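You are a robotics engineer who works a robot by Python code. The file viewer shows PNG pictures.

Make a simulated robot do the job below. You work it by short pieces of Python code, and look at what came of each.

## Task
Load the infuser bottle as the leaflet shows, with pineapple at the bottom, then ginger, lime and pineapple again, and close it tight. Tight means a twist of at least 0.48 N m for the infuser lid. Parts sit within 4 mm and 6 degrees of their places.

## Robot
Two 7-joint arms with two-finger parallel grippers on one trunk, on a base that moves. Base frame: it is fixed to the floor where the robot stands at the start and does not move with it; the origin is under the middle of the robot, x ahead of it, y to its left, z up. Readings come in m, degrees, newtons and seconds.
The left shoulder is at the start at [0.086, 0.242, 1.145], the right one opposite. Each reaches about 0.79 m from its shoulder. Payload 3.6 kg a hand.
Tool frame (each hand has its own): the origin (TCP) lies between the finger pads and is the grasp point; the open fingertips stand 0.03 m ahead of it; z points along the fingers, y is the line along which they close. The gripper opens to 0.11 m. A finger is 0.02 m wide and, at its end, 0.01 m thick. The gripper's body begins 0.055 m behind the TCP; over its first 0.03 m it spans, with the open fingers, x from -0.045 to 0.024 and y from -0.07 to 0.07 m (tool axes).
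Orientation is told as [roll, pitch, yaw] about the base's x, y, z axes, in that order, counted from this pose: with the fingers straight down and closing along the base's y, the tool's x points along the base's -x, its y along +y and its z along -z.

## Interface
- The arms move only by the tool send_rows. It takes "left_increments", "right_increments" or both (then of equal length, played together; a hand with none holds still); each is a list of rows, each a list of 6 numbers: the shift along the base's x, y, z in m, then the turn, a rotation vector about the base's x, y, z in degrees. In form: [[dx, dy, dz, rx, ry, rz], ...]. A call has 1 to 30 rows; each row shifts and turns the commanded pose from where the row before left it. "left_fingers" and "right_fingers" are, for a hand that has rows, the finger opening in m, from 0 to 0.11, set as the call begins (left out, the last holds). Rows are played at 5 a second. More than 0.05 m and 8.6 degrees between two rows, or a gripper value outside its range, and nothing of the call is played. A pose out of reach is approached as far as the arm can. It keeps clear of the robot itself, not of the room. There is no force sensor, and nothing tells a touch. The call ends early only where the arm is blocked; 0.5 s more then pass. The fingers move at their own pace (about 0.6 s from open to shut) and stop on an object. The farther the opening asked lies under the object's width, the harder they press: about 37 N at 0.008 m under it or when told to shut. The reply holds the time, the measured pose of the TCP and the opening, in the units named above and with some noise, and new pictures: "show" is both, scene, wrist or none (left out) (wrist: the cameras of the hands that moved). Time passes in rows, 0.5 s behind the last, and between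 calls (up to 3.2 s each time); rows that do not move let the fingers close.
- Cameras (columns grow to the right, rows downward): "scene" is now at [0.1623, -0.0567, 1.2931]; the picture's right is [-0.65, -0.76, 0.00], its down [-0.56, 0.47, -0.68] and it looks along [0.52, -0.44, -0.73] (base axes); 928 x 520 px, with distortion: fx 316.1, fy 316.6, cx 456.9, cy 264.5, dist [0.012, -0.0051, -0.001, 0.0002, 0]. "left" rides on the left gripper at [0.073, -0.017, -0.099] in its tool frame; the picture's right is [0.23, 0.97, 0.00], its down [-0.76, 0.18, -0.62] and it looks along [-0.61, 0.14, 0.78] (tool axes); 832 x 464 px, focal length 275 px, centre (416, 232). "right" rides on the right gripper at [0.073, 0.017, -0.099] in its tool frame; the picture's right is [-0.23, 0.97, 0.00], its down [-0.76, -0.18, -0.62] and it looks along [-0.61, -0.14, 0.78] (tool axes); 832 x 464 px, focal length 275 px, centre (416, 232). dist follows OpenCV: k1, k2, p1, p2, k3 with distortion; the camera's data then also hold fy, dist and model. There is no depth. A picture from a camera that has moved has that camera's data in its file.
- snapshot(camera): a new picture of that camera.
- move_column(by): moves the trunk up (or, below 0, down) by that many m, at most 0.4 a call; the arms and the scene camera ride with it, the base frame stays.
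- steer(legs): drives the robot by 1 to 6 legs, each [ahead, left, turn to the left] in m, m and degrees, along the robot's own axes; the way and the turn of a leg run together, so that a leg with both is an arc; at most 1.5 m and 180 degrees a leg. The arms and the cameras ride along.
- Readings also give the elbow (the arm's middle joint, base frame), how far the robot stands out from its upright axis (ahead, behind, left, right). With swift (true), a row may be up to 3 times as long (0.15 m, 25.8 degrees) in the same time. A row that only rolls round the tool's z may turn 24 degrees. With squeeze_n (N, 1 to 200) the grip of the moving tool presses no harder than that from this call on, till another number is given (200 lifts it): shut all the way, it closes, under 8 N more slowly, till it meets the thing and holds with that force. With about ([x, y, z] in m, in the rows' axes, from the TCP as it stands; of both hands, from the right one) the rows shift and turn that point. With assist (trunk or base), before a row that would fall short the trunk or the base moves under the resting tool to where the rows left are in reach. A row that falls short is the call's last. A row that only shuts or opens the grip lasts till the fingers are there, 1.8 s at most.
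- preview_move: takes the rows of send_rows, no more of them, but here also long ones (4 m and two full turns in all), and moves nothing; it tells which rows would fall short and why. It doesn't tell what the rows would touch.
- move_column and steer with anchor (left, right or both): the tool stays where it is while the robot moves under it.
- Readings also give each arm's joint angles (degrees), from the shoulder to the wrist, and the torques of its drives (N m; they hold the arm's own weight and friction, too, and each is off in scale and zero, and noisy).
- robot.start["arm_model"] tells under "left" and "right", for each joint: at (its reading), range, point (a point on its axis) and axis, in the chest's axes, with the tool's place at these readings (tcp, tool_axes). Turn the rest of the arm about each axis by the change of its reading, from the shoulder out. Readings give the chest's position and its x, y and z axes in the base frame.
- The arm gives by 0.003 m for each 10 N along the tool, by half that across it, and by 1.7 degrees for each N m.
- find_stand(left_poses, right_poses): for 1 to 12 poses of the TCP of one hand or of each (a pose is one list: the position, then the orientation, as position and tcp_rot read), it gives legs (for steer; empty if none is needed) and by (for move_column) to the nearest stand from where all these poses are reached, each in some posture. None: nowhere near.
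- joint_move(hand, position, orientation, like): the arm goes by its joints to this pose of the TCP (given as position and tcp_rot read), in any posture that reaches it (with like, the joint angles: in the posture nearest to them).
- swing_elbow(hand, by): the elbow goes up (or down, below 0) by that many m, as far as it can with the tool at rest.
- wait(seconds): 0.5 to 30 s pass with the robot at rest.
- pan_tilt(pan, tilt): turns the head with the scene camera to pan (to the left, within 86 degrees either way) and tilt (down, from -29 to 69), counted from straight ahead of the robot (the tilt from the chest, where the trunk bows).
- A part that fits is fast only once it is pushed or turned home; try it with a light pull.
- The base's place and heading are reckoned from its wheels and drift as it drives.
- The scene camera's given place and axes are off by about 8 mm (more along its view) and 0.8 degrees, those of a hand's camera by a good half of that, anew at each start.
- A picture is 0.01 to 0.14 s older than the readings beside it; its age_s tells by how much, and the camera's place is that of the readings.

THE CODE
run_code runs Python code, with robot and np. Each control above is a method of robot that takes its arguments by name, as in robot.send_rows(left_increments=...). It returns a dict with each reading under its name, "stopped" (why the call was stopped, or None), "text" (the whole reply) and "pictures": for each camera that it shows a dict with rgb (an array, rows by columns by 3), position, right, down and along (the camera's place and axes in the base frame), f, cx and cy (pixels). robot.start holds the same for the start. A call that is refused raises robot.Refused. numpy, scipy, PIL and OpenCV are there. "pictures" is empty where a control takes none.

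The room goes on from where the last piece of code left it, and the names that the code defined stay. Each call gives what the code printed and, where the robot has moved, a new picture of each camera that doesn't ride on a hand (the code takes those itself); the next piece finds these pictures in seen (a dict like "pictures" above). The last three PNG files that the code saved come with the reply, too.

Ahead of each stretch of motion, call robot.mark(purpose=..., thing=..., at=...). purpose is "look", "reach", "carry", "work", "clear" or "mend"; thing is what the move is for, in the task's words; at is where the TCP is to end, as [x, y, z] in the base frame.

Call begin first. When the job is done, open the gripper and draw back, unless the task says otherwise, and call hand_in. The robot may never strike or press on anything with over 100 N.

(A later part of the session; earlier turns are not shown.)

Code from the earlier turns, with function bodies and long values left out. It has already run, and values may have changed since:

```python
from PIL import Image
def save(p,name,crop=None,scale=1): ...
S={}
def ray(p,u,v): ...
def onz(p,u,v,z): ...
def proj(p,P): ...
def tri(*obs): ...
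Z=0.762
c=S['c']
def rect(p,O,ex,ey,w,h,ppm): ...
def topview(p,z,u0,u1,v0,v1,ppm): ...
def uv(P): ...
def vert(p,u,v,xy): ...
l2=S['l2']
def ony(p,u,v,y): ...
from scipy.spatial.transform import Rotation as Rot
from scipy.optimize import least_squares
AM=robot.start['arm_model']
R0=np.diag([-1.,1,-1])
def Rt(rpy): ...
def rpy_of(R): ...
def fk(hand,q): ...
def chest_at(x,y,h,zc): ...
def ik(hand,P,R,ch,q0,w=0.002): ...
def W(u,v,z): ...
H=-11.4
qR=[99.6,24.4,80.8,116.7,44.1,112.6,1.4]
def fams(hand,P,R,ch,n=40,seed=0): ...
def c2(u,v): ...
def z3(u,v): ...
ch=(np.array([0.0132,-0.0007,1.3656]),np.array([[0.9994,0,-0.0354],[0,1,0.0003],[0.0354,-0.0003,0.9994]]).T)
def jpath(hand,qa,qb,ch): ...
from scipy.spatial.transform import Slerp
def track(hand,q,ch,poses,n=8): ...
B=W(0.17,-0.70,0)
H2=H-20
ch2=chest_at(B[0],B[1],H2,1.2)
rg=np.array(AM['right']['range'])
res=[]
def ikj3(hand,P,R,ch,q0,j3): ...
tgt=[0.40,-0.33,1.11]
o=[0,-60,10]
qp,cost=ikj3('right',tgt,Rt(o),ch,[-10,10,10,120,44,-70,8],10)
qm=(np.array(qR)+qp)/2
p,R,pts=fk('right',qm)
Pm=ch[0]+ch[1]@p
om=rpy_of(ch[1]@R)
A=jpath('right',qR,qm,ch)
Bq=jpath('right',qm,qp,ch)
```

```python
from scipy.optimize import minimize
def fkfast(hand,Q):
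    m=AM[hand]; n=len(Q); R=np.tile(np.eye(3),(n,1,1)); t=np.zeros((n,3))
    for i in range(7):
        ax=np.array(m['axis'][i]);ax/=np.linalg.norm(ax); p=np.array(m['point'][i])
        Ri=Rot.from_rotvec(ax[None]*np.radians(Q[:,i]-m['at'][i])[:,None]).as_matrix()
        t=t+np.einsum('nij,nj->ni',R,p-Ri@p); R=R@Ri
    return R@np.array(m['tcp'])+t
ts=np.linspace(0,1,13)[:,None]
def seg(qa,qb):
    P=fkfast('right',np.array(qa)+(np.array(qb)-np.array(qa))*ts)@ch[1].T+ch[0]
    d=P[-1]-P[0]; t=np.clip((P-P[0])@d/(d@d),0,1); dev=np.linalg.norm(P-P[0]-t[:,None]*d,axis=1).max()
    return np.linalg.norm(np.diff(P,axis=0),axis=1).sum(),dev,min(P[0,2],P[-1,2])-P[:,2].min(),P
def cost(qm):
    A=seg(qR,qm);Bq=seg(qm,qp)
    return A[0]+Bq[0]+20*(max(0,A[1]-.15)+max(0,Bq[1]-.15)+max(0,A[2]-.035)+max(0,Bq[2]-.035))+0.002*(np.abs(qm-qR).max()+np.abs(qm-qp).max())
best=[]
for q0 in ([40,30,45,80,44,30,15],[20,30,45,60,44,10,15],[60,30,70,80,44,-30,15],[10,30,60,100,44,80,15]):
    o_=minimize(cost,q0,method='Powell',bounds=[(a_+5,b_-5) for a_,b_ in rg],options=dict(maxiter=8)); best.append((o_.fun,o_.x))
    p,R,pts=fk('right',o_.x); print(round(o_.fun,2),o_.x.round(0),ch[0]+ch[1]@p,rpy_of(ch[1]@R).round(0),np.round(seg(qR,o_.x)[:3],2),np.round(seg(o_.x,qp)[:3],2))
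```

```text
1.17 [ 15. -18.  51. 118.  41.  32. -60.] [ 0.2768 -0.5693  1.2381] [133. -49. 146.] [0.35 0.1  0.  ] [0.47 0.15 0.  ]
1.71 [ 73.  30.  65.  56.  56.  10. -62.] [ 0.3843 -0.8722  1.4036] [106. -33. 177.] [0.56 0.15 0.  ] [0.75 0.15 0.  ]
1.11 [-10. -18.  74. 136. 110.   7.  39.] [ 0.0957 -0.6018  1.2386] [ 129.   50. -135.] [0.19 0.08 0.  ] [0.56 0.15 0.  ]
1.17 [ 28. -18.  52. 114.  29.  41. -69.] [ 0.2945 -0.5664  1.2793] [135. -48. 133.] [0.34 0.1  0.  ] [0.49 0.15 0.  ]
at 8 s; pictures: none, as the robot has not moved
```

```python
bd=[(a_+5,b_-5) for a_,b_ in rg]; bd[1]=(2,90)
o_=minimize(cost,[15,3,51,118,41,32,-40],method='Powell',bounds=bd,options=dict(maxiter=8)); qm=o_.x
p,R,pts=fk('right',qm); Pm=ch[0]+ch[1]@p; om=rpy_of(ch[1]@R)
print(qm.round(0),Pm,om,np.round(seg(qR,qm)[:3],2),np.round(seg(qm,qp)[:3],2))
path=np.r_[seg(qR,qm)[3],seg(qm,qp)[3]]; print(path.min(0),path.max(0))
robot.mark(purpose="clear",thing="right arm, out of the way for the drive",at=tgt)
def fl(x): return [float(v) for v in x]
try:
    r=robot.joint_move(hand='right',position=fl(Pm),orientation=fl(om),like=fl(qm)); print(r['right_joint angles'],r['stopped'])
    r=robot.joint_move(hand='right',position=tgt,orientation=[0,-60,10],like=fl(qp)); print(r['text']); last=r
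except robot.Refused as ex: print('refused',ex)
```

```text
[-19.   2.  68. 127. 125.  22. -50.] [ 0.1219 -0.675   1.2549] [ 112.3954  -16.5732 -171.481 ] [0.26 0.09 0.  ] [0.59 0.15 0.  ]
[ 0.0293 -0.7029  1.11  ] [ 0.413  -0.33    1.3081]
refused it found no way there; nothing moved
at 8 s; pictures: scene
```

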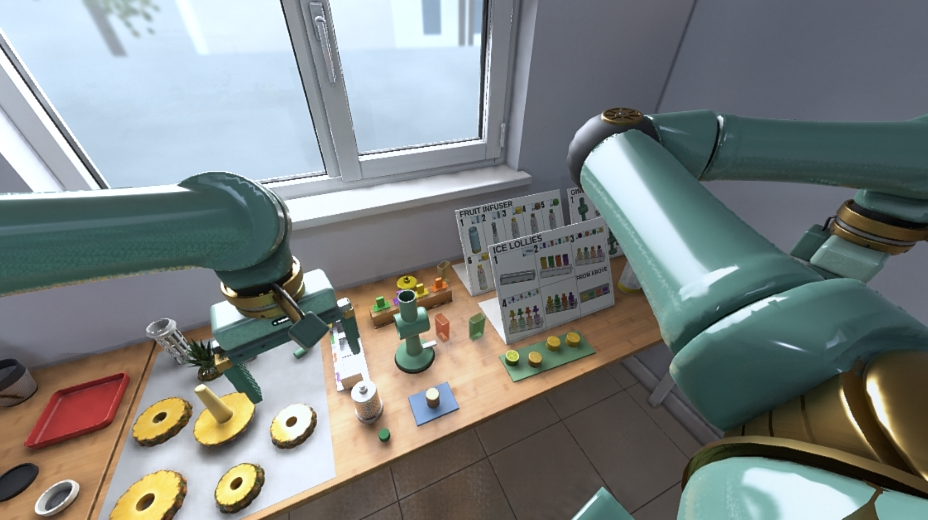

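```python
done=False
try:
    r=robot.joint_move(hand='right',position=tgt,orientation=[0,-60,10],like=fl(qp)); print(r['text']); last=r; done=True
except robot.Refused as ex: print('direct refused',ex)
if not done:
    bd=[(a_+8,b_-8) for a_,b_ in rg]; bd[1]=(18,90); bd[3]=(60,125); bd[5]=(35,100); bd[0]=(0,90)
    o_=minimize(cost,[20,22,51,110,41,40,-40],method='Powell',bounds=bd,options=dict(maxiter=8)); qm=o_.x
    p,R,pts=fk('right',qm); Pm=ch[0]+ch[1]@p; om=rpy_of(ch[1]@R)
    print(qm.round(0),Pm,om,np.round(seg(qR,qm)[:3],2),np.round(seg(qm,qp)[:3],2))
    path=np.r_[seg(qR,qm)[3],seg(qm,qp)[3]]; print(path.min(0),path.max(0))
```

```text
clock: 13.9
left_position: [0.4111, -0.0315, 1.1989]
left_tcp_rot: [0.0, 0.1, 0.1]
left_opening: 0.1101
left_joint angles: [110.5, 4.6, -108.0, 89.7, 135.4, -88.8, 105.6]
left_joint torques: [15.73, 1.52, 6.51, -1.3, 0.01, 0.03, 0.03]
left_elbow: [0.333, 0.2383, 1.4564]
right_position: [0.4006, -0.3298, 1.1086]
right_tcp_rot: [0.2, -59.9, 10.2]
right_opening: 0.1103
right_joint angles: [-20.3, 40.4, 9.8, 134.4, 44.9, -56.9, 30.3]
right_joint torques: [4.87, 8.08, 2.52, 4.01, -0.2, 0.42, -0.02]
right_elbow: [-0.0297, -0.449, 1.1402]
trunk travel left (down, up): [-0.481, 0.282]
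robot x, y, heading: [-0.0011, -0.0025, 0.0]
stands out: [0.464, 0.27, 0.306, 0.523]
chest position: [0.0146, -0.0003, 1.3677]
chest axes: [[0.9994, 0.0, -0.0348], [0.0, 1.0, 0.0001], [0.0348, -0.0001, 0.9994]]
head pan, tilt: [-35.1, 38.0]
at 14 s; pictures: scene
```

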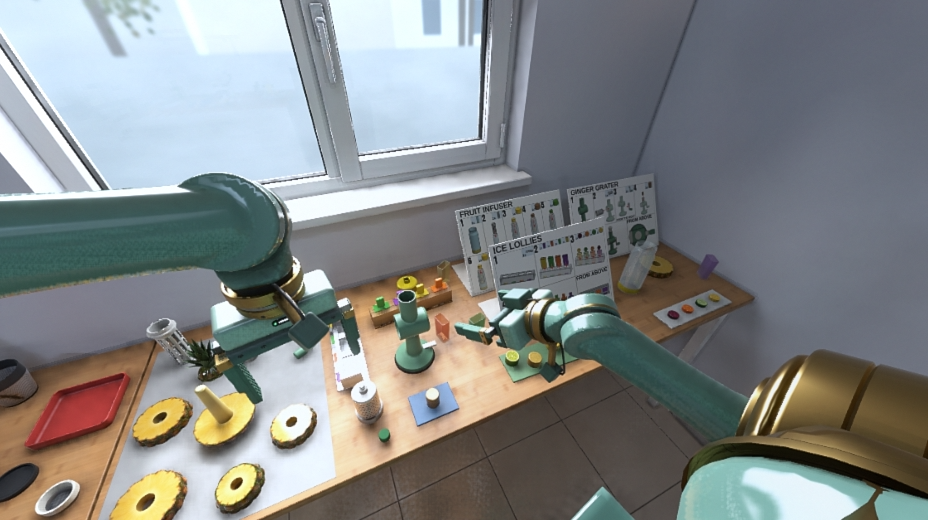

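```python
S['d']=seen['scene']; save(S['d'],'d.png',(600,220,760,340),6)
def leg_to(u,v,hrel,r):
    x,y,h=r['robot x, y, heading']; T=W(u,v,0); d=np.array([T[0]-x,T[1]-y]); dh=(H+hrel)-h
    a_=np.radians(h+dh/2); k=np.sinc(np.radians(dh/2)/np.pi)
    return [float((np.cos(a_)*d[0]+np.sin(a_)*d[1])/k),float((-np.sin(a_)*d[0]+np.cos(a_)*d[1])/k),float(dh)]
def where(r):
    x,y,h=r['robot x, y, heading']; print('base uv',uv(np.array([x,y,0]))[:2],'rel heading',round(h-H,1),'stopped',r['stopped'],'t',r['clock'])
    for hd in ('left','right'): print(hd,uv(np.array(r[hd+'_position'])),np.array(r[hd+'_tcp_rot'])-[0,0,H],r[hd+'_opening'],'q',r[hd+'_joint angles'],'elbow',uv(np.array(r[hd+'_elbow'])).round(3))
lg=leg_to(0.20,0.19,-15,last); print(lg)
robot.mark(purpose="reach",thing="infuser basket",at=fl(W(0.915,0.45,0.905)))
last=robot.steer(legs=[lg]); where(last); print(last['stands out'])
```

```text
[0.19616401262182373, 0.20064373969006602, -26.4]
base uv [0.1967 0.1912] rel heading -15.0 stopped None t 16.5
left [0.589  0.0562 1.1997] [  0.    0.  -14.8] 0.1101 q [110.5, 4.6, -108.0, 89.7, 135.5, -88.8, 105.6] elbow [0.584 0.338 1.458]
right [ 0.5029 -0.2298  1.1101] [  0.2 -60.   -4.8] 0.1103 q [-20.3, 40.3, 9.8, 134.4, 44.9, -56.9, 30.3] elbow [ 0.055 -0.232  1.138]
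[0.465, 0.328, 0.307, 0.523]
at 17 s; pictures: scene, d.png
```

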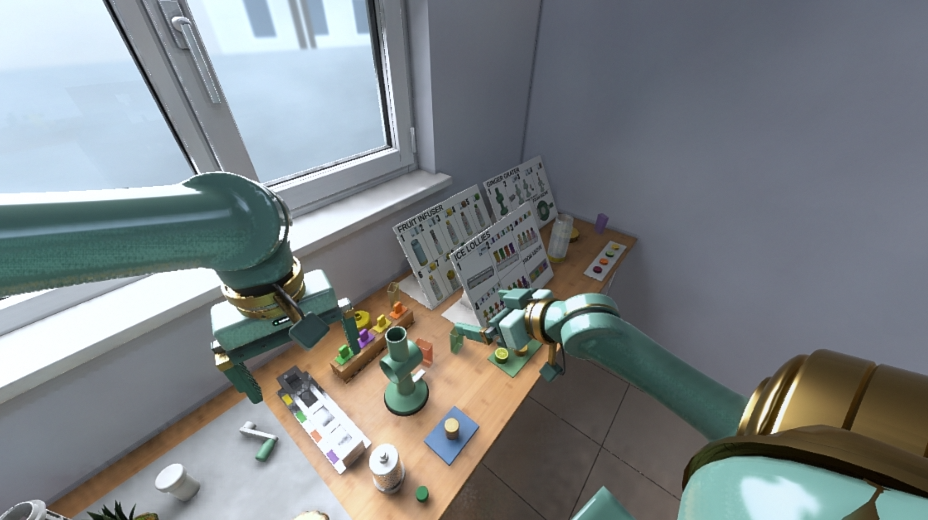

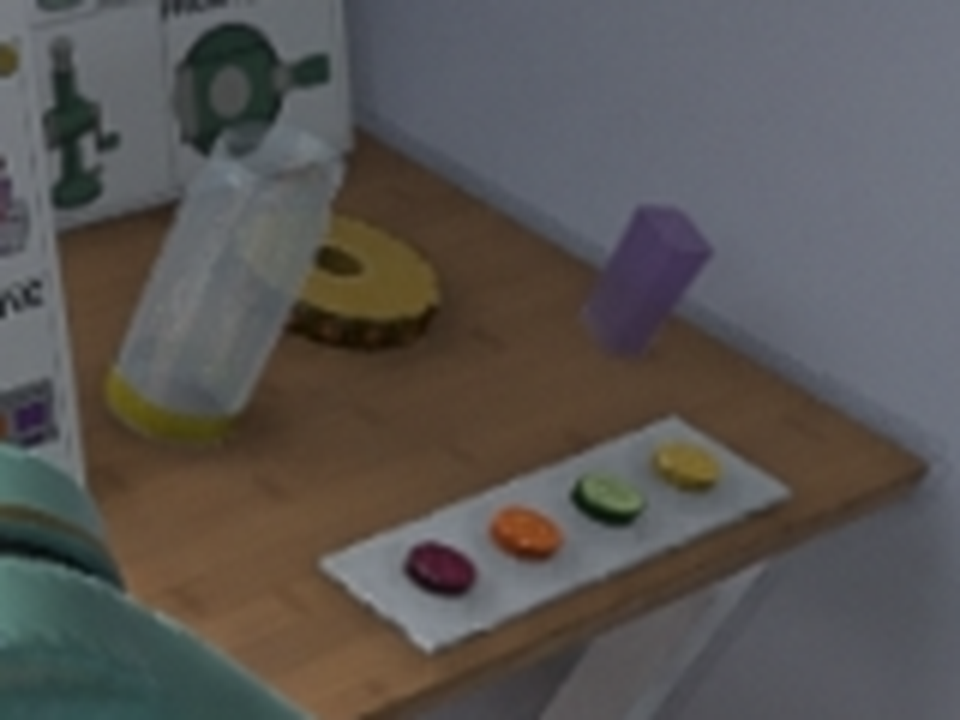

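```python
S['e']=seen['scene']
last=robot.pan_tilt(pan=38,tilt=45); S['f']=last['pictures']['scene']
x,y=proj(S['f'],W(0.915,0.45,0.84)); print(x,y); x,y=int(x),int(y)
save(S['f'],'f.png',(x-60,y-60,x+60,y+60),8); print(x-60,y-60)
```

```text
466.6678005126603 270.95141302621306
406 210
at 18 s; pictures: scene, f.png
```

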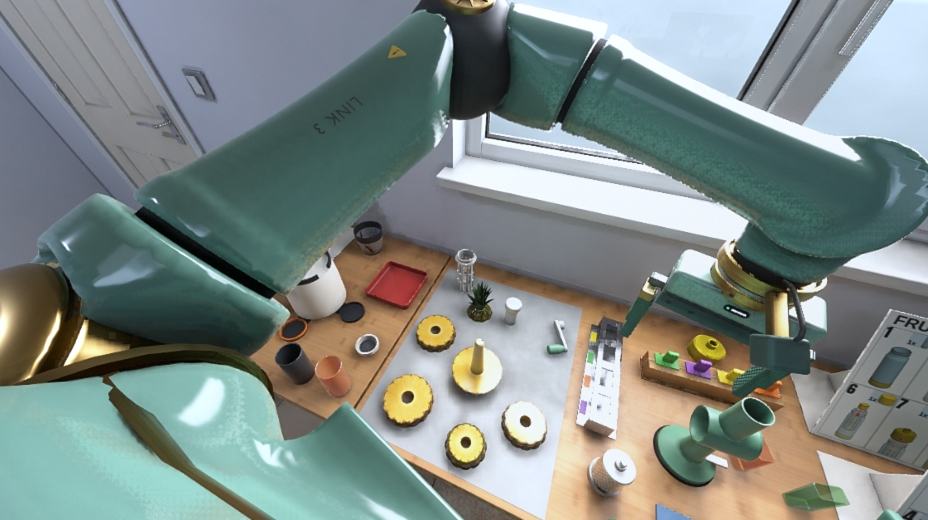

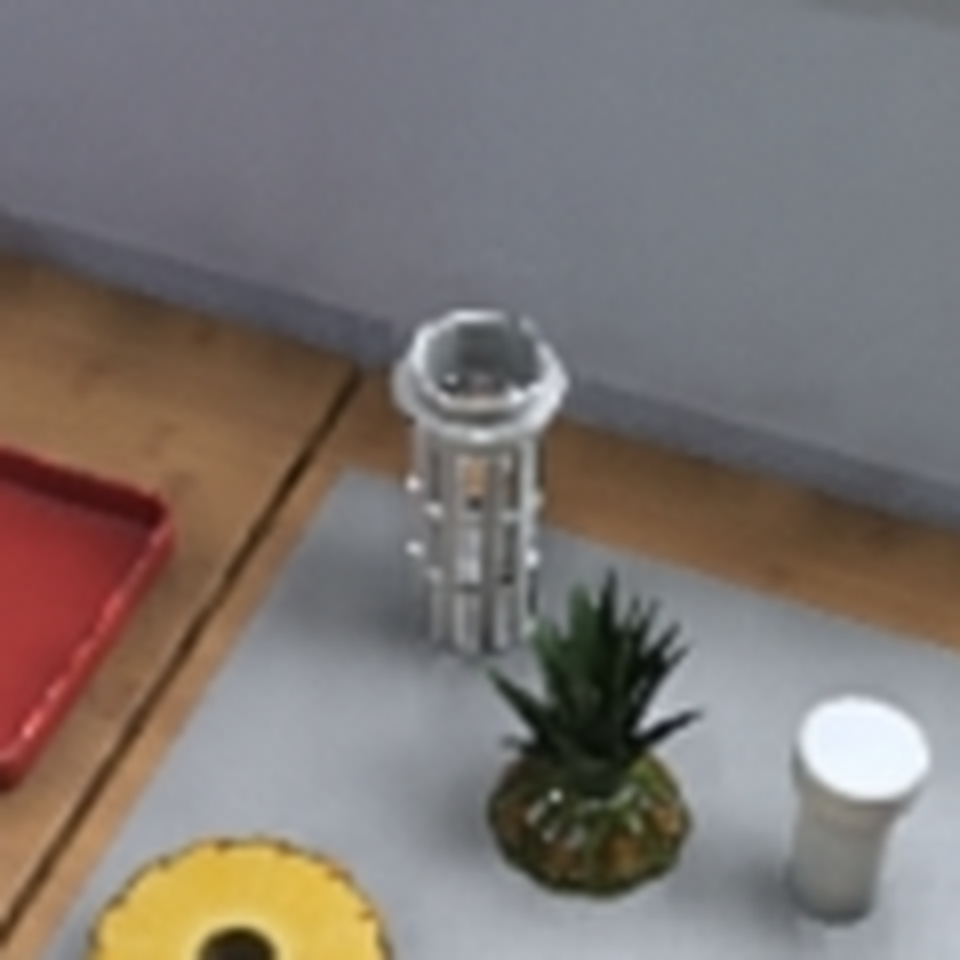

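```python
f=S['f']
X,e=tri((f,406+480/8-.5,210+360/8-.5),(c,120+312/8-.5,290+283/8-.5)); print('top',uv(X),e)
print('base',uv(onz(f,406+478/8-.5,210+622/8-.5,Z)),uv(onz(c,120+510/8-.5,290+555/8-.5,Z)))
print('crown',uv(onz(f,406+590/8-.5,210+820/8-.5,Z+.01)), uv(vert(f,406+612/8,210+600/8,onz(f,406+590/8-.5,210+820/8-.5,Z+.01))))
def pose(hand,r=None):
    r=r or last; return np.array(r[hand+'_position'],float),Rt(r[hand+'_tcp_rot'])
def rows_for(P0,Ra,wps,v=0.04,w=7.0,nmin=2,ease=True):
    # flowing path through waypoints (corners rounded), eased at both ends
    Ps=[np.array(P0,float)]+[np.array(p,float) for p,_ in wps]; Rs=Rot.from_matrix(np.array([Ra]+[R for _,R in wps]))
    cs=[max(np.linalg.norm(Ps[i+1]-Ps[i])/v,np.degrees((Rs[i+1]*Rs[i].inv()).magnitude())/w,1e-3) for i in range(len(wps))]
    T=np.r_[0,np.cumsum(cs)]; tot=T[-1]
    n=max(nmin,int(np.ceil(tot+(1.2 if ease else 0))))
    wt=np.ones(n)
    if ease and n>=4: wt[0]=0.6; wt[-1]=0.35; wt[-2]=0.8
    sN=np.r_[0,np.cumsum(wt)]/wt.sum()*tot; sN=np.clip(sN,0,tot)
    PP=np.array([[np.interp(t,T,[p[k] for p in Ps]) for k in range(3)] for t in sN]); RR=Slerp(T,Rs)(sN)
    return [fl(np.r_[PP[i+1]-PP[i],(RR[i+1]*RR[i].inv()).as_rotvec(degrees=True)]) for i in range(n)]
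def go(hand,wps,fingers=None,show=None,v=0.04,w=7.0,nmin=2,dry=False,**kw):
    global last
    P0,Ra=pose(hand); rows=rows_for(P0,Ra,wps,v,w,nmin)
    if dry: print(len(rows),robot.preview_move(**{hand+'_increments':rows[:30]})['text']); return
    for i in range(0,len(rows),30):
        k={hand+'_increments':rows[i:i+30]}
        if fingers is not None: k[hand+'_fingers']=fingers
        if show and i+30>=len(rows): k['show']=show
        last=robot.send_rows(**k,**kw)
        if last['stopped']: print('STOPPED',last['stopped']); break
    return last
def O(tilt=0,yaw=0,roll=0): return Rt([roll,-tilt,H+yaw])
wp=[(W(0.80,0.45,1.20),O(15,-5))]
go('left',wp,dry=True)
go('left',wp,fingers=0.085); where(last)
last=robot.move_column(by=-0.18); where(last); print(last['chest position'],last['chest axes'])
r=robot.snapshot(camera='left'); S['g']=r['pictures']['left']; save(S['g'],'g.png',scale=1.5)
```

```text
top [0.9341 0.4598 0.8898] [0.0033, 0.0033]
base [0.9173 0.454  0.762 ] [0.9233 0.4592 0.762 ]
crown [0.8377 0.3778 0.772 ] [0.8384 0.3753 0.8907]
13 every row is in reach
base uv [0.1964 0.1911] rel heading -15.0 stopped None t 21.3
left [0.7988 0.45   1.2002] [  0.1 -15.   -5. ] 0.0852 q [108.7, 62.1, -109.9, 91.9, 113.3, -86.9, 65.1] elbow [0.519 0.628 1.409]
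right [ 0.5026 -0.23    1.1092] [  0.2 -60.1  -4.7] 0.1103 q [-20.3, 40.3, 9.8, 134.4, 44.9, -56.9, 30.3] elbow [ 0.055 -0.232  1.138]
base uv [0.1963 0.1911] rel heading -15.0 stopped None t 24.0
left [0.7975 0.4512 1.0208] [ -0.1 -14.7  -4.9] 0.0852 q [92.7, 69.6, -79.6, 102.2, 111.0, -101.8, 73.8] elbow [0.53  0.643 1.178]
right [ 0.5012 -0.2305  0.9296] [  0.2 -60.   -4.7] 0.1103 q [-26.6, 44.2, 14.6, 140.4, 39.5, -50.7, 35.3] elbow [ 0.052 -0.251  0.991]
[0.2804, 0.1249, 1.1888] [[0.888, -0.4361, -0.1458], [0.4408, 0.8976, 0.0], [0.1309, -0.0643, 0.9893]]
at 24 s; pictures: scene, g.png
```

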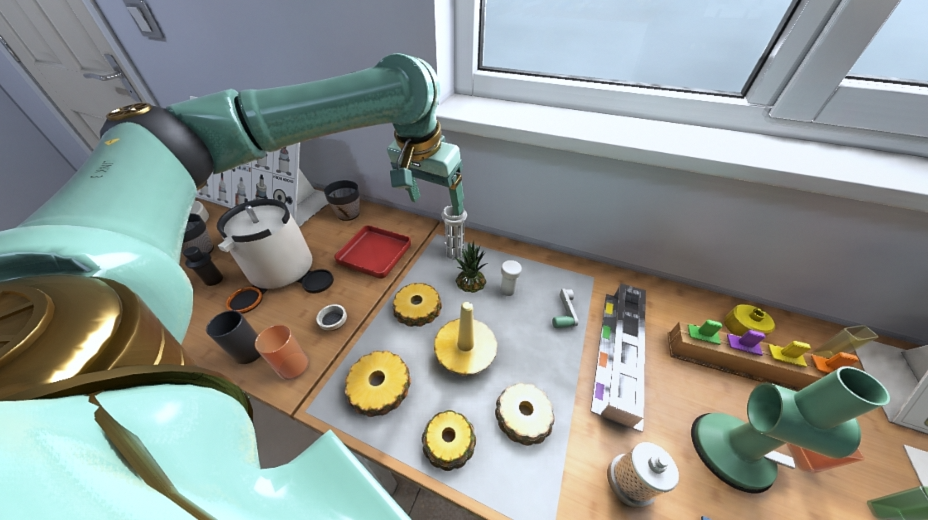

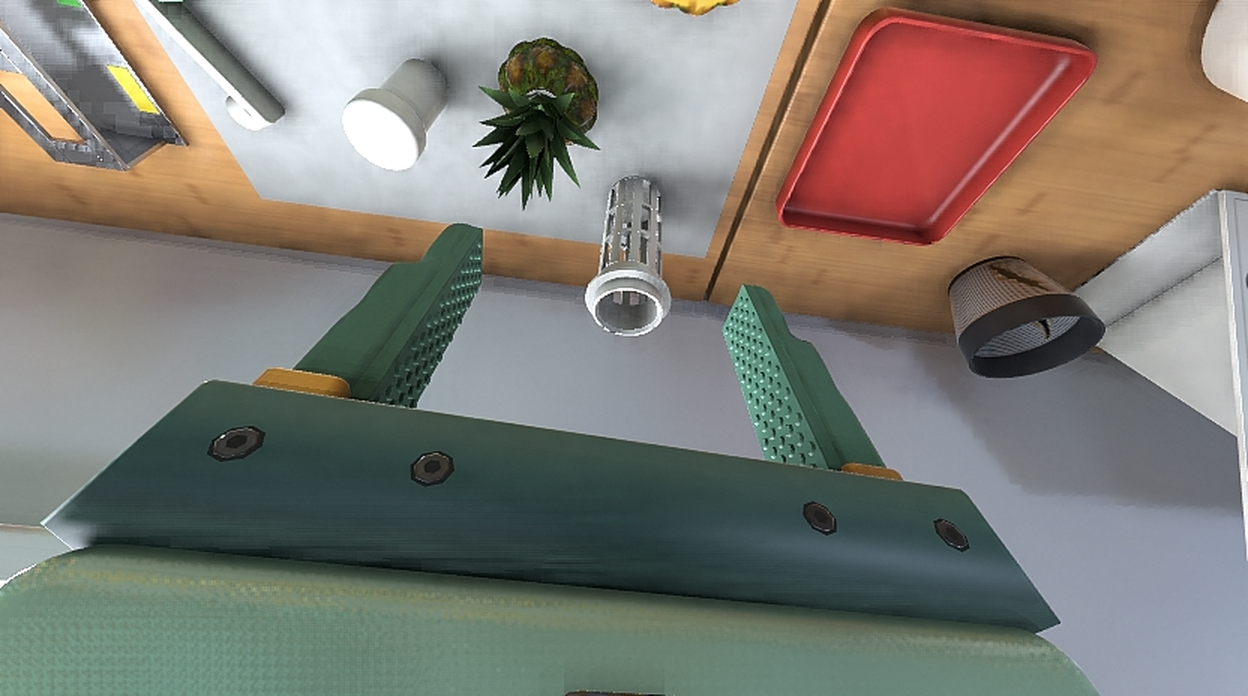

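```python
from PIL import ImageDraw
def view(p,name,box,sc,pts=(),curves=(),grid=0):
    im=Image.fromarray(np.asarray(p['rgb']).astype(np.uint8)).crop(box); im=im.resize((int(im.width*sc),int(im.height*sc)),Image.BICUBIC); d=ImageDraw.Draw(im)
    T=lambda q:((q[0]+.5-box[0])*sc,(q[1]+.5-box[1])*sc)
    for P in pts:
        x,y=T(proj(p,P)); d.line([x-6,y,x+6,y],fill=(255,0,0)); d.line([x,y-6,x,y+6],fill=(255,0,0))
    cols=[(255,0,0),(0,255,255),(255,0,255),(0,255,0),(0,0,255)]
    for i,C in enumerate(curves):
        for P in C:
            x,y=T(proj(p,P)); d.ellipse([x-1.2,y-1.2,x+1.2,y+1.2],fill=cols[i%5])
    if name: im.save(name)
    return im
def circ(C,r,n=48,ax=(0,0,1)):
    ax=np.array(ax,float);ax/=np.linalg.norm(ax); e1=np.cross(ax,[0,1,0]);e1/=np.linalg.norm(e1);e2=np.cross(ax,e1)
    t=np.linspace(0,2*np.pi,n,endpoint=False); return np.array(C)+r*(np.cos(t)[:,None]*e1+np.sin(t)[:,None]*e2)
g=S['g']; S['h']=seen['scene']; Pg,Rg=pose('left')
tips=[Pg+Rg@np.array([x,y*0.0426,z]) for x in(-.01,.01) for y in(-1,1) for z in (0.03,0,-0.03)]
view(g,'g1.png',(360,100,480,240),8)
view(g,'g2.png',(240,130,600,330),4,pts=tips)
view(S['h'],'h1.png',(420,190,500,280),10)
```

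```text
at 24 s; pictures: g1.png, g2.png, h1.png
```

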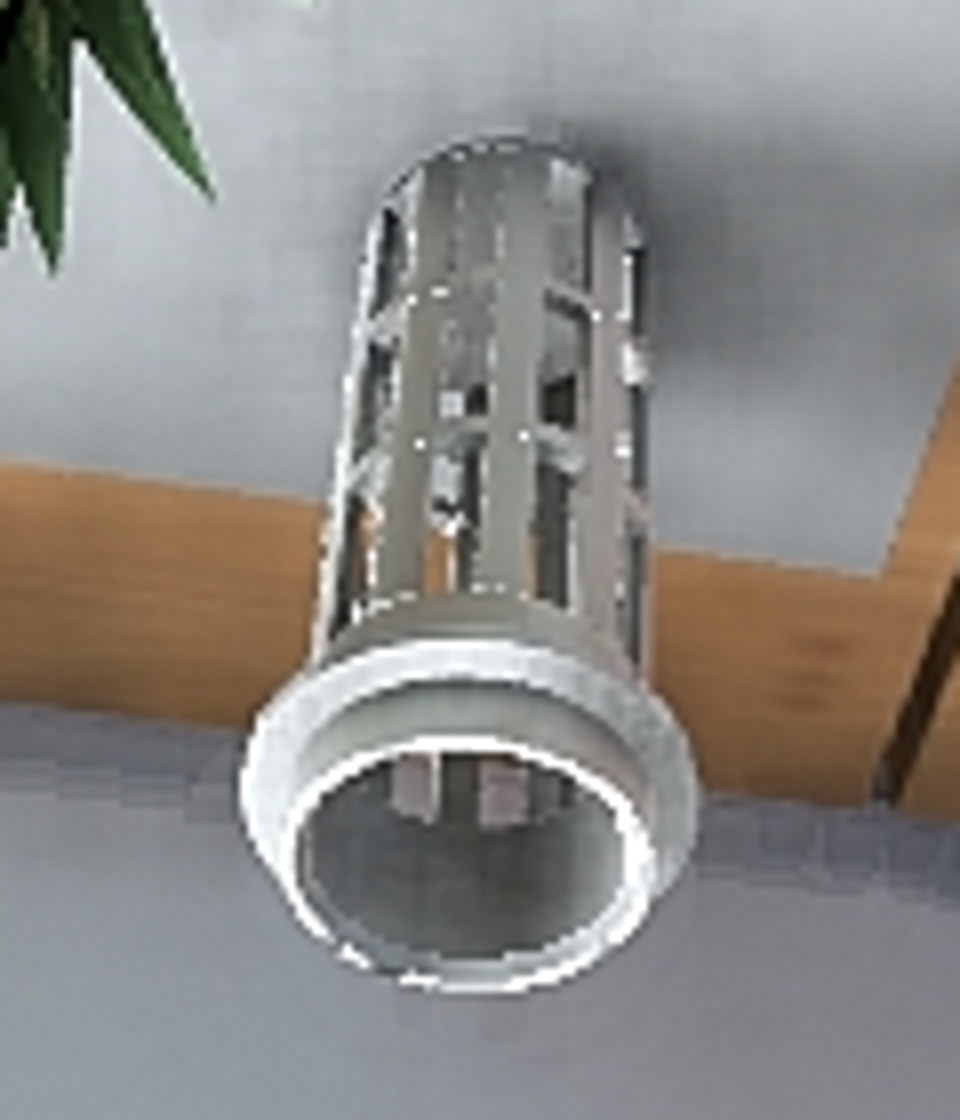

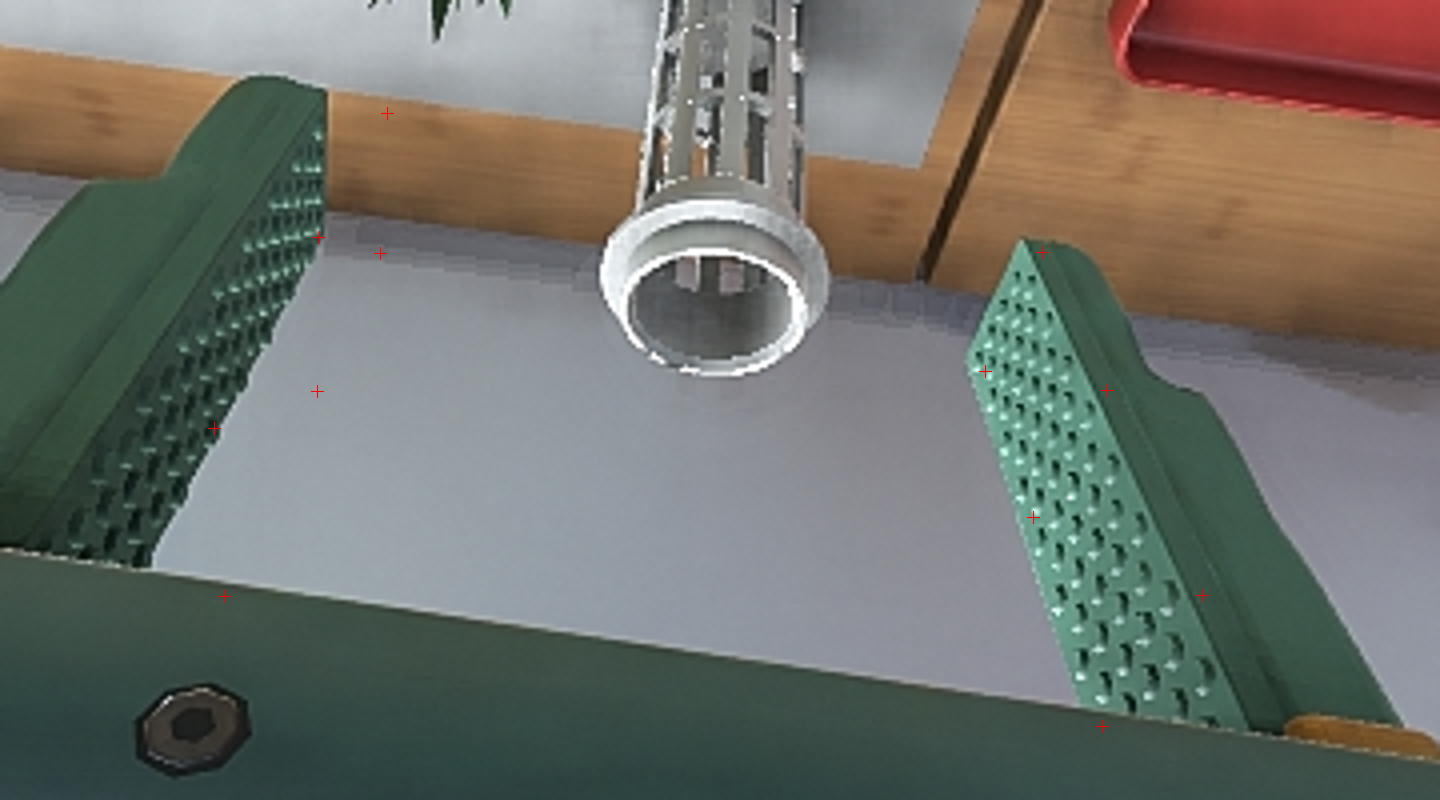

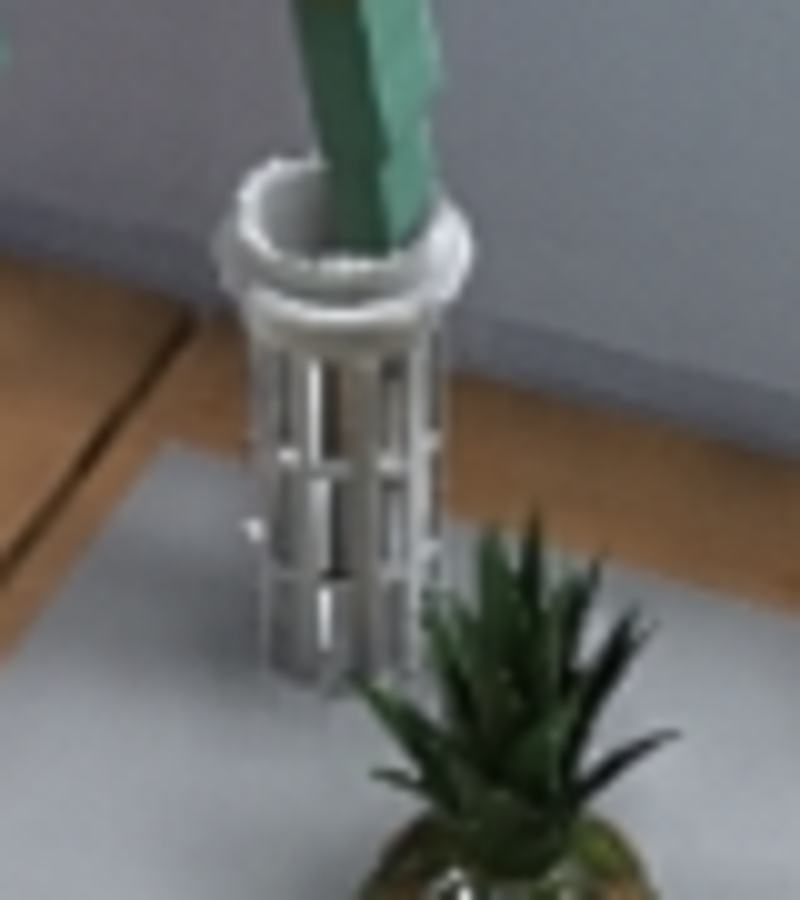

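```python
def sheet(ims,name):
    Wd=sum(i.width for i in ims)+6*(len(ims)-1); Hh=max(i.height for i in ims); o=Image.new('RGB',(Wd,Hh)); x=0
    for i in ims: o.paste(i,(x,0)); x+=i.width+6
    o.save(name)
sheet([view(l2,None,(265,135,315,205),12),view(l2,None,(490,185,540,255),12)],'t1.png')
sheet([view(g,None,(290,140,340,210),12),view(g,None,(470,180,520,250),12)],'t2.png')
```

```text
at 24 s; pictures: t1.png, t2.png
```

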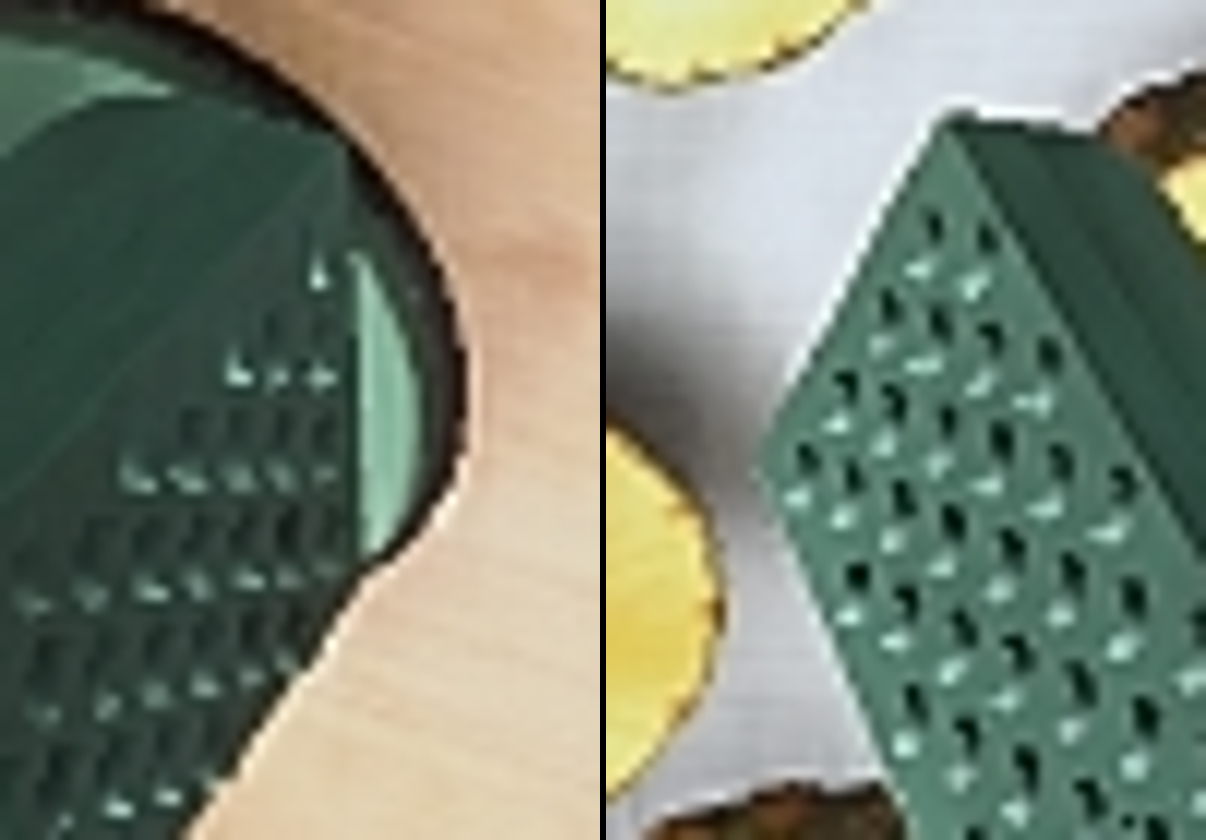

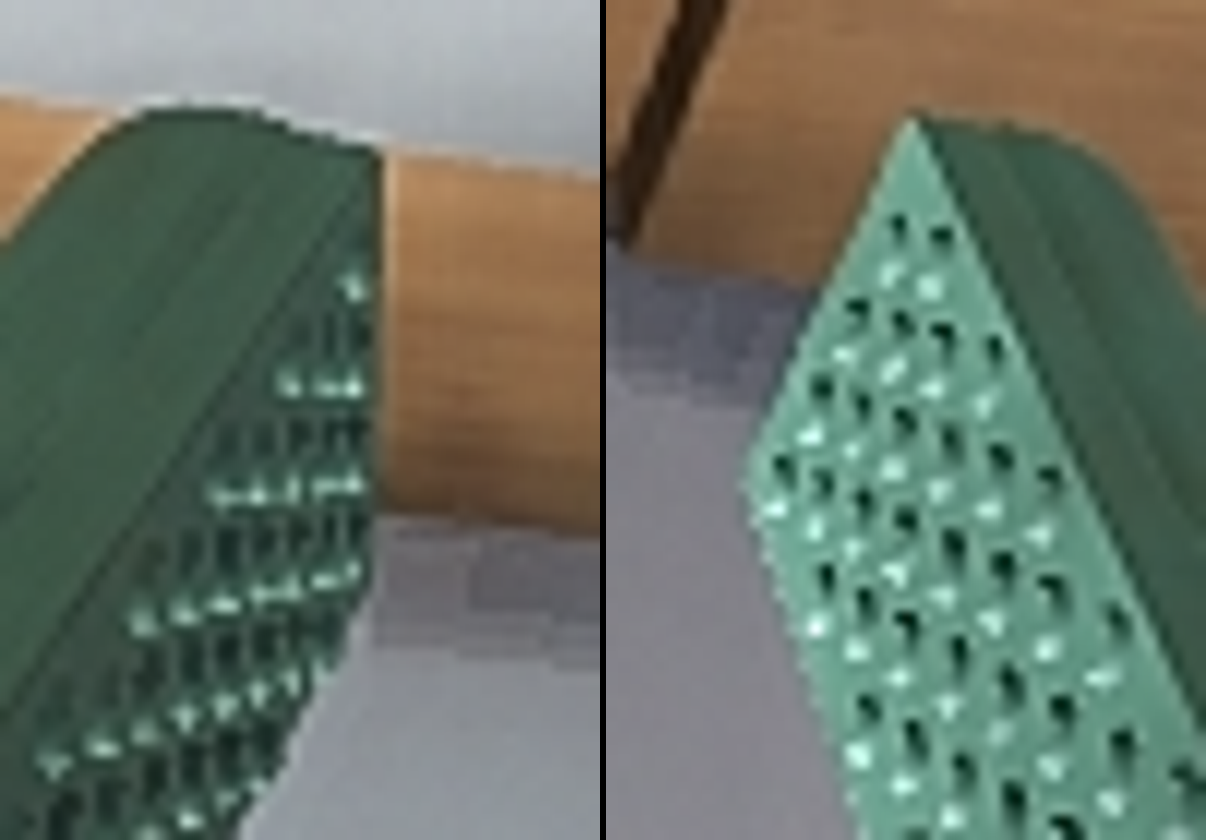

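```python
def px(box,sc,x,y): return np.array([box[0]+x/sc-.5,box[1]+y/sc-.5])
tipobs=[(0.1101,1,-1,px((265,135),12,345,145)),(0.1101,-1,-1,px((265,135),12,358,585)),(0.1101,1,1,px((490,185),12,339,112)),(0.1101,-1,1,px((490,185),12,149,460)),
(0.0852,1,-1,px((290,140),12,383,152)),(0.0852,-1,-1,px((290,140),12,374,600)),(0.0852,1,1,px((470,180),12,307,115)),(0.0852,-1,1,px((470,180),12,139,478))]
Cg=np.array([g['right'],g['down'],g['along']]).T
cam0_t=Rg.T@(np.array(g['position'])-Pg); cam0_R=Rg.T@Cg; print(cam0_t,cam0_R.T)
def corr(p,d):
    C=np.array([p['right'],p['down'],p['along']]).T; C2=C@Rot.from_rotvec(d[3:6]).as_matrix()
    q=dict(p); q['position']=np.array(p['position'])+C@d[:3]; q['right'],q['down'],q['along']=C2.T; return q
camT=dict(position=cam0_t,right=cam0_R[:,0],down=cam0_R[:,1],along=cam0_R[:,2],f=g['f'],cx=g['cx'],cy=g['cy'])
def tipres(d,w_,gp,zt):
    q=corr(camT,d); return np.concatenate([(proj(q,[sx*w_,sy*(op/2+gp),zt])-o)/0.5 for op,sx,sy,o in tipobs])
def fr(x): return np.r_[tipres(x[:6],x[6],x[7],x[8]),x[:2]/0.004,x[2]/0.007,x[3:6]/np.radians(0.45),(x[6]-0.01)/0.001,x[7]/0.001,(x[8]-0.03)/0.0015]
o=least_squares(fr,np.r_[np.zeros(6),0.01,0,0.03],x_scale=0.001); print(o.x[:3],np.degrees(o.x[3:6]),o.x[6:],o.fun.round(1)); dL=o.x[:6]
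print('cam in tool',corr(camT,dL)['position'])
def fitcirc(obs,C0,r0,z=None,zsig=1e-5,r=None,rsig=1e-5):
    def f(x):
        out=[]
        for p,pts in obs:
            for q in pts:
                X=onz(p,q[0],q[1],x[2]); dist=np.linalg.norm(X-p['position'])
                out.append((np.linalg.norm(X[:2]-x[:2])-x[3])/dist*p['f'])
        if z is not None: out.append((x[2]-z)/zsig)
        if r is not None: out.append((x[3]-r)/rsig)
        return out
    o=least_squares(f,np.r_[C0,r0],x_scale=0.001); return o.x[:3],o.x[3],np.abs(o.fun).max()
gc=corr(g,dL); bx=(360,100)
top=[px(bx,8,*q) for q in [(280,860),(305,800),(370,752),(470,736),(570,765),(635,825),(655,885),(625,945),(560,982),(470,995),(370,972),(305,925)]]
inner=[px(bx,8,*q) for q in [(298,860),(330,795),(460,752),(570,785),(625,870),(590,930),(470,958),(350,930)]]
flg=[px(bx,8,*q) for q in [(240,790),(265,715),(350,660),(480,638),(600,670),(675,735),(700,810),(680,875),(262,850)]]
bot=[px(bx,8,*q) for q in [(372,230),(400,180),(450,148),(510,138),(570,155),(620,195),(642,245)]]
for zt in (0.755,0.762):
    Cb,rb,e=fitcirc([(gc,bot)],W(0.92,0.455,Z),0.022,z=zt); print('bottom',uv(Cb),rb,e)
for zt in (0.885,0.89,0.895,0.90):
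    print(zt,[ (uv(C).round(4),round(r_,4)) for C,r_,e in (fitcirc([(gc,top)],W(0.92,0.455,zt),0.024,z=zt),fitcirc([(gc,inner)],W(0.92,0.455,zt),0.024,z=zt),fitcirc([(gc,flg)],W(0.92,0.455,zt),0.03,z=zt-0.01))])
```

```text
[ 0.0724 -0.0173 -0.0968] [[ 0.226   0.9741  0.0015]
 [-0.762   0.1776 -0.6227]
 [-0.6068  0.1396  0.7824]]
[0.0036 0.0009 0.007 ] [-0.0739  0.394   0.2712] [0.0097 0.0002 0.0298] [-0.4 -0.1  0.9  0.9  0.1 -0.2  0.2  1.  -0.3  0.6 -0.1 -1.7 -0.  -0.3
 -0.4 -0.1  0.9  0.2  1.  -0.2  0.9  0.6 -0.3  0.2 -0.1]
cam in tool [ 0.0683 -0.0127 -0.0919]
bottom [0.9266 0.468  0.755 ] 0.023700201819976768 0.1305337307224237
bottom [0.9221 0.4675 0.762 ] 0.023208524849713388 0.1305337314929168
0.885 [(array([0.9379, 0.4693, 0.885 ]), np.float64(0.0265)), (array([0.9355, 0.4683, 0.885 ]), np.float64(0.0221)), (array([0.9354, 0.469 , 0.875 ]), np.float64(0.0326))]
0.89 [(array([0.9324, 0.4687, 0.89  ]), np.float64(0.0259)), (array([0.93  , 0.4677, 0.89  ]), np.float64(0.0216)), (array([0.9301, 0.4684, 0.88  ]), np.float64(0.0319))]
0.895 [(array([0.9268, 0.4682, 0.895 ]), np.float64(0.0253)), (array([0.9245, 0.4672, 0.895 ]), np.float64(0.0211)), (array([0.9249, 0.4679, 0.885 ]), np.float64(0.0311))]
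0.9 [(array([0.9213, 0.4676, 0.9   ]), np.float64(0.0246)), (array([0.919 , 0.4667, 0.9   ]), np.float64(0.0205)), (array([0.9197, 0.4674, 0.89  ]), np.float64(0.0304))]
at 24 s; pictures: none, as the robot has not moved
```

```python
robot.mark(purpose="reach",thing="infuser basket",at=fl(W(0.917,0.467,0.922)))
wp=[(W(0.915,0.467,0.965),O(10,-5))]
go('left',wp,dry=True); go('left',wp,fingers=0.075); where(last)
def snap(cam,key):
    r=robot.snapshot(camera=cam); p=dict(r['pictures'][cam])
    if cam!='scene' and last: p['tcp']=pose(cam); p['op']=last[cam+'_opening']
    S[key]=p; return p
i_=snap('left','i'); ic=corr(i_,dL)
view(ic,'i1.png',(310,60,510,260),5,curves=[circ(W(0.9213,0.4676,0.9),0.0246),circ(W(0.9213,0.4676,0.889),0.0305),circ(W(0.9221,0.4675,0.762),0.0232)])
```

```text
5 every row is in reach
base uv [0.1964 0.1911] rel heading -15.0 stopped None t 25.4
left [0.9164 0.4656 0.9644] [  0.2 -10.   -5.1] 0.0751 q [88.5, 47.7, -77.3, 56.5, 108.0, -97.6, 47.7] elbow [0.606 0.554 1.153]
right [ 0.5016 -0.2295  0.9301] [  0.3 -59.9  -4.8] 0.1103 q [-26.5, 44.2, 14.6, 140.3, 39.5, -50.7, 35.3] elbow [ 0.052 -0.251  0.988]
at 25 s; pictures: scene, i1.png
```

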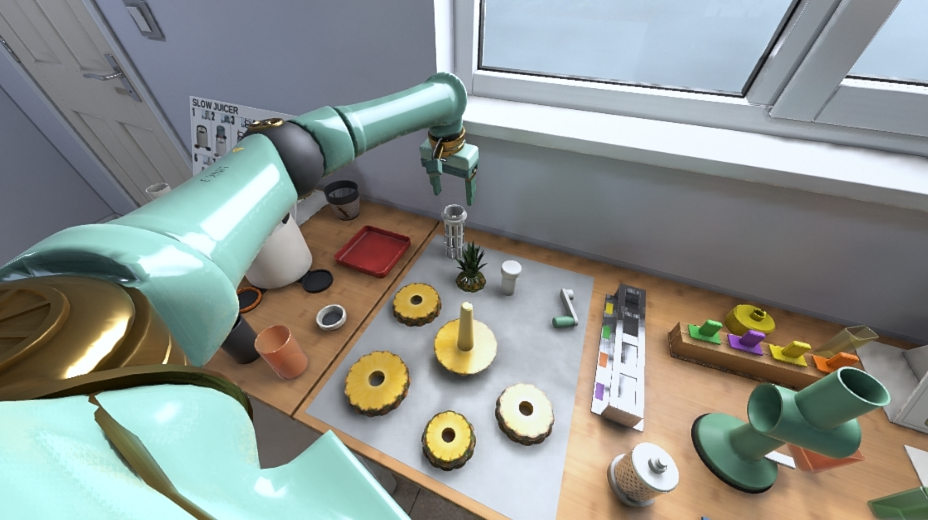

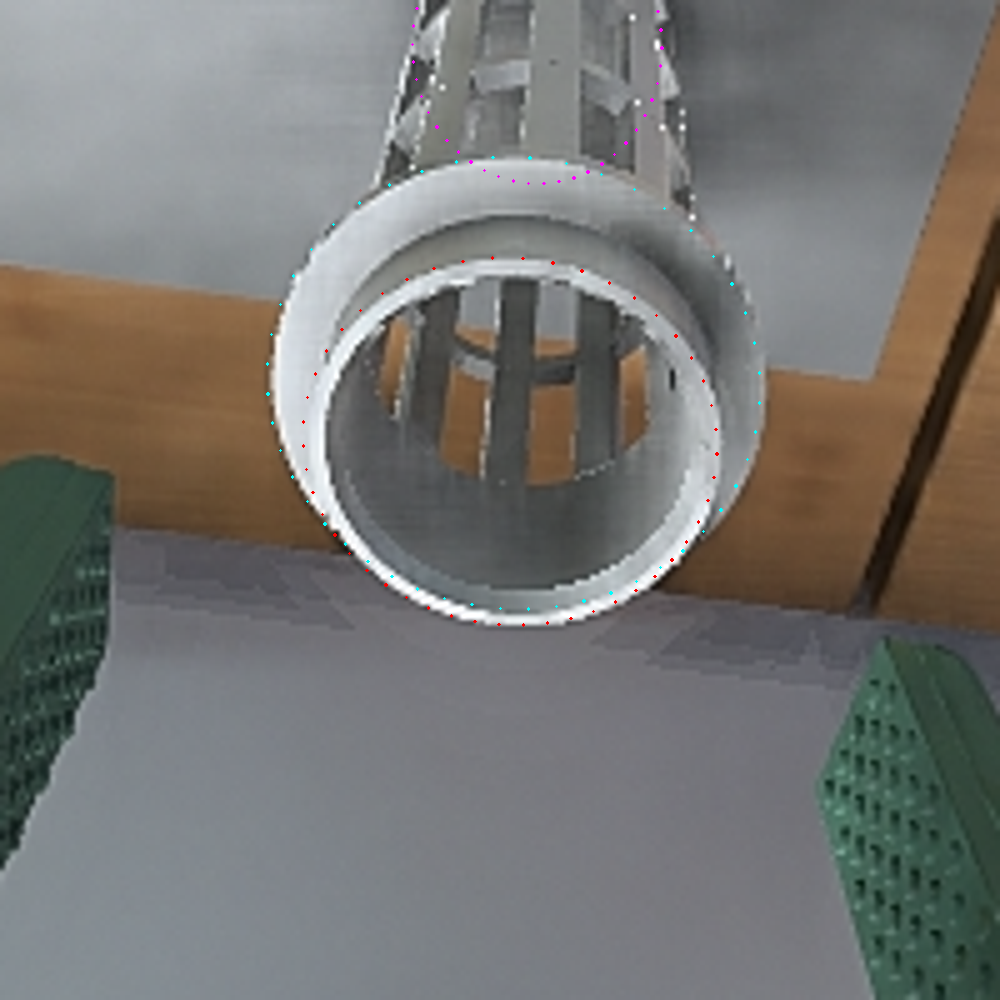

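```python
bx=(310,60)
top2=[px(bx,5,*q) for q in [(309,440),(330,362),(400,290),(515,257),(620,285),(695,355),(722,455),(700,535),(640,595),(520,627),(400,595),(335,530)]]
in2=[px(bx,5,*q) for q in [(328,450),(370,530),(440,577),(520,591),(600,572),(665,515),(686,450)]]
flg2=[px(bx,5,*q) for q in [(272,380),(295,280),(390,188),(520,156),(650,195),(735,275),(768,385),(745,480),(295,478)]]
cb2=[px(bx,5,*q) for q in [(360,280),(430,232),(520,215),(610,238),(680,290)]]
Ct,rt,e=fitcirc([(gc,top),(ic,top2)],W(0.92,0.467,.9),0.024); print('top',uv(Ct),rt,e)
Cf,rf,e=fitcirc([(gc,flg),(ic,flg2)],W(0.92,0.467,.89),0.03); print('flange',uv(Cf),rf,e)
Ci,ri,e=fitcirc([(ic,in2)],W(0.92,0.467,.9),0.02,z=Ct[2]-0.002); print('inner',uv(Ci),ri,e)
for q in cb2:
    zz=[z for z in np.arange(0.88,0.90,0.0002) ]; k=np.argmin([abs(np.linalg.norm(onz(ic,*q,z)[:2]-Ct[:2])-rt) for z in zz]); print(round(zz[k],4),end=' ')
view(ic,'i1.png',(310,0,510,200),5,curves=[circ(Ct,rt),circ(Cf,rf),circ([Ct[0],Ct[1],0.762],0.0232)])
```

```text
top [0.9219 0.4682 0.8994] 0.024792403730038506 1.3346986468622606
flange [0.9218 0.4681 0.8881] 0.03082030598976006 0.7804414495514715
inner [0.9208 0.4671 0.8974] 0.02168150982103495 0.26180229162326146
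0.8874 0.8884 0.8884 0.8886 0.887
at 25 s; pictures: i1.png
```

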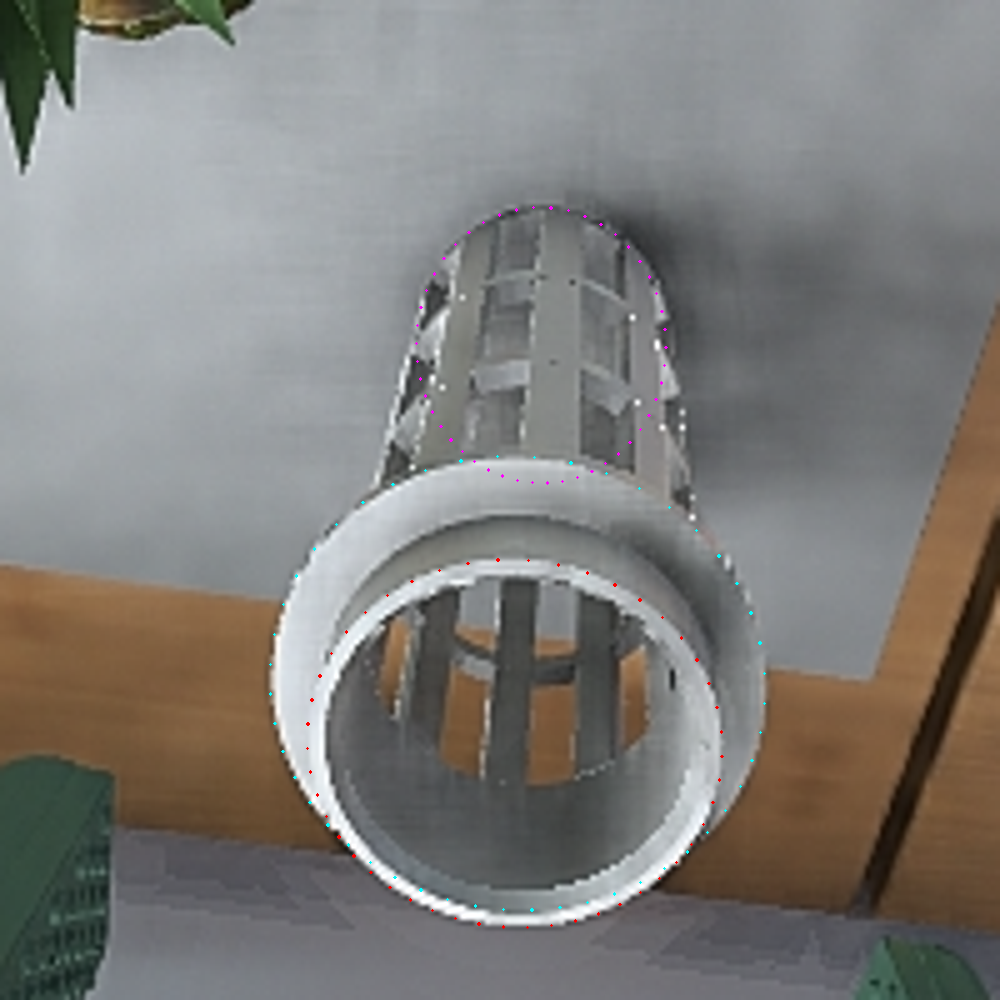

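```python
Rb=O(10,-5); Pb=np.array([Ct[0],Ct[1],0.8952])-Rb[:,2]*0.0257; print(uv(Pb))
robot.mark(purpose="reach",thing="infuser basket",at=fl(Pb))
go('left',[(Pb,Rb)],fingers=0.066,v=0.02); where(last)
def grip(hand,op,n=1,**kw):
    global last
    last=robot.send_rows(**{hand+'_increments':[[0]*6]*n,hand+'_fingers':op},**kw); return last[hand+'_opening']
print(grip('left',0.041)); where(last)
j=snap('left','j'); jc=corr(j,dL)
Pj,Rj=pose('left'); basket_top_tool=Rj.T@(Ct-Pj); basket_ax_tool=Rj.T@np.array([0,0,1.])
view(jc,'j1.png',(290,0,540,280),4,curves=[circ(Ct,rt),circ(Cf,rf),circ([Ct[0],Ct[1],0.762],0.0232)])
```

```text
[0.9175 0.4686 0.9205]
base uv [0.1964 0.1911] rel heading -15.0 stopped None t 26.5
left [0.9158 0.4687 0.9214] [  0.2 -10.   -5.1] 0.0662 q [83.7, 46.4, -76.9, 53.6, 104.5, -91.2, 43.6] elbow [0.604 0.547 1.132]
right [ 0.5016 -0.2296  0.9299] [  0.3 -59.9  -4.8] 0.1103 q [-26.6, 44.2, 14.6, 140.3, 39.5, -50.7, 35.3] elbow [ 0.052 -0.251  0.988]
0.048
base uv [0.1964 0.1911] rel heading -15.0 stopped None t 27.4
left [0.9169 0.4698 0.9211] [  0.  -10.3  -5.1] 0.048 q [83.6, 46.7, -76.7, 53.9, 104.5, -90.9, 43.5] elbow [0.607 0.551 1.131]
right [ 0.5015 -0.2295  0.93  ] [  0.3 -59.9  -4.8] 0.1103 q [-26.5, 44.2, 14.6, 140.3, 39.5, -50.7, 35.3] elbow [ 0.052 -0.251  0.988]
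at 27 s; pictures: scene, j1.png
```

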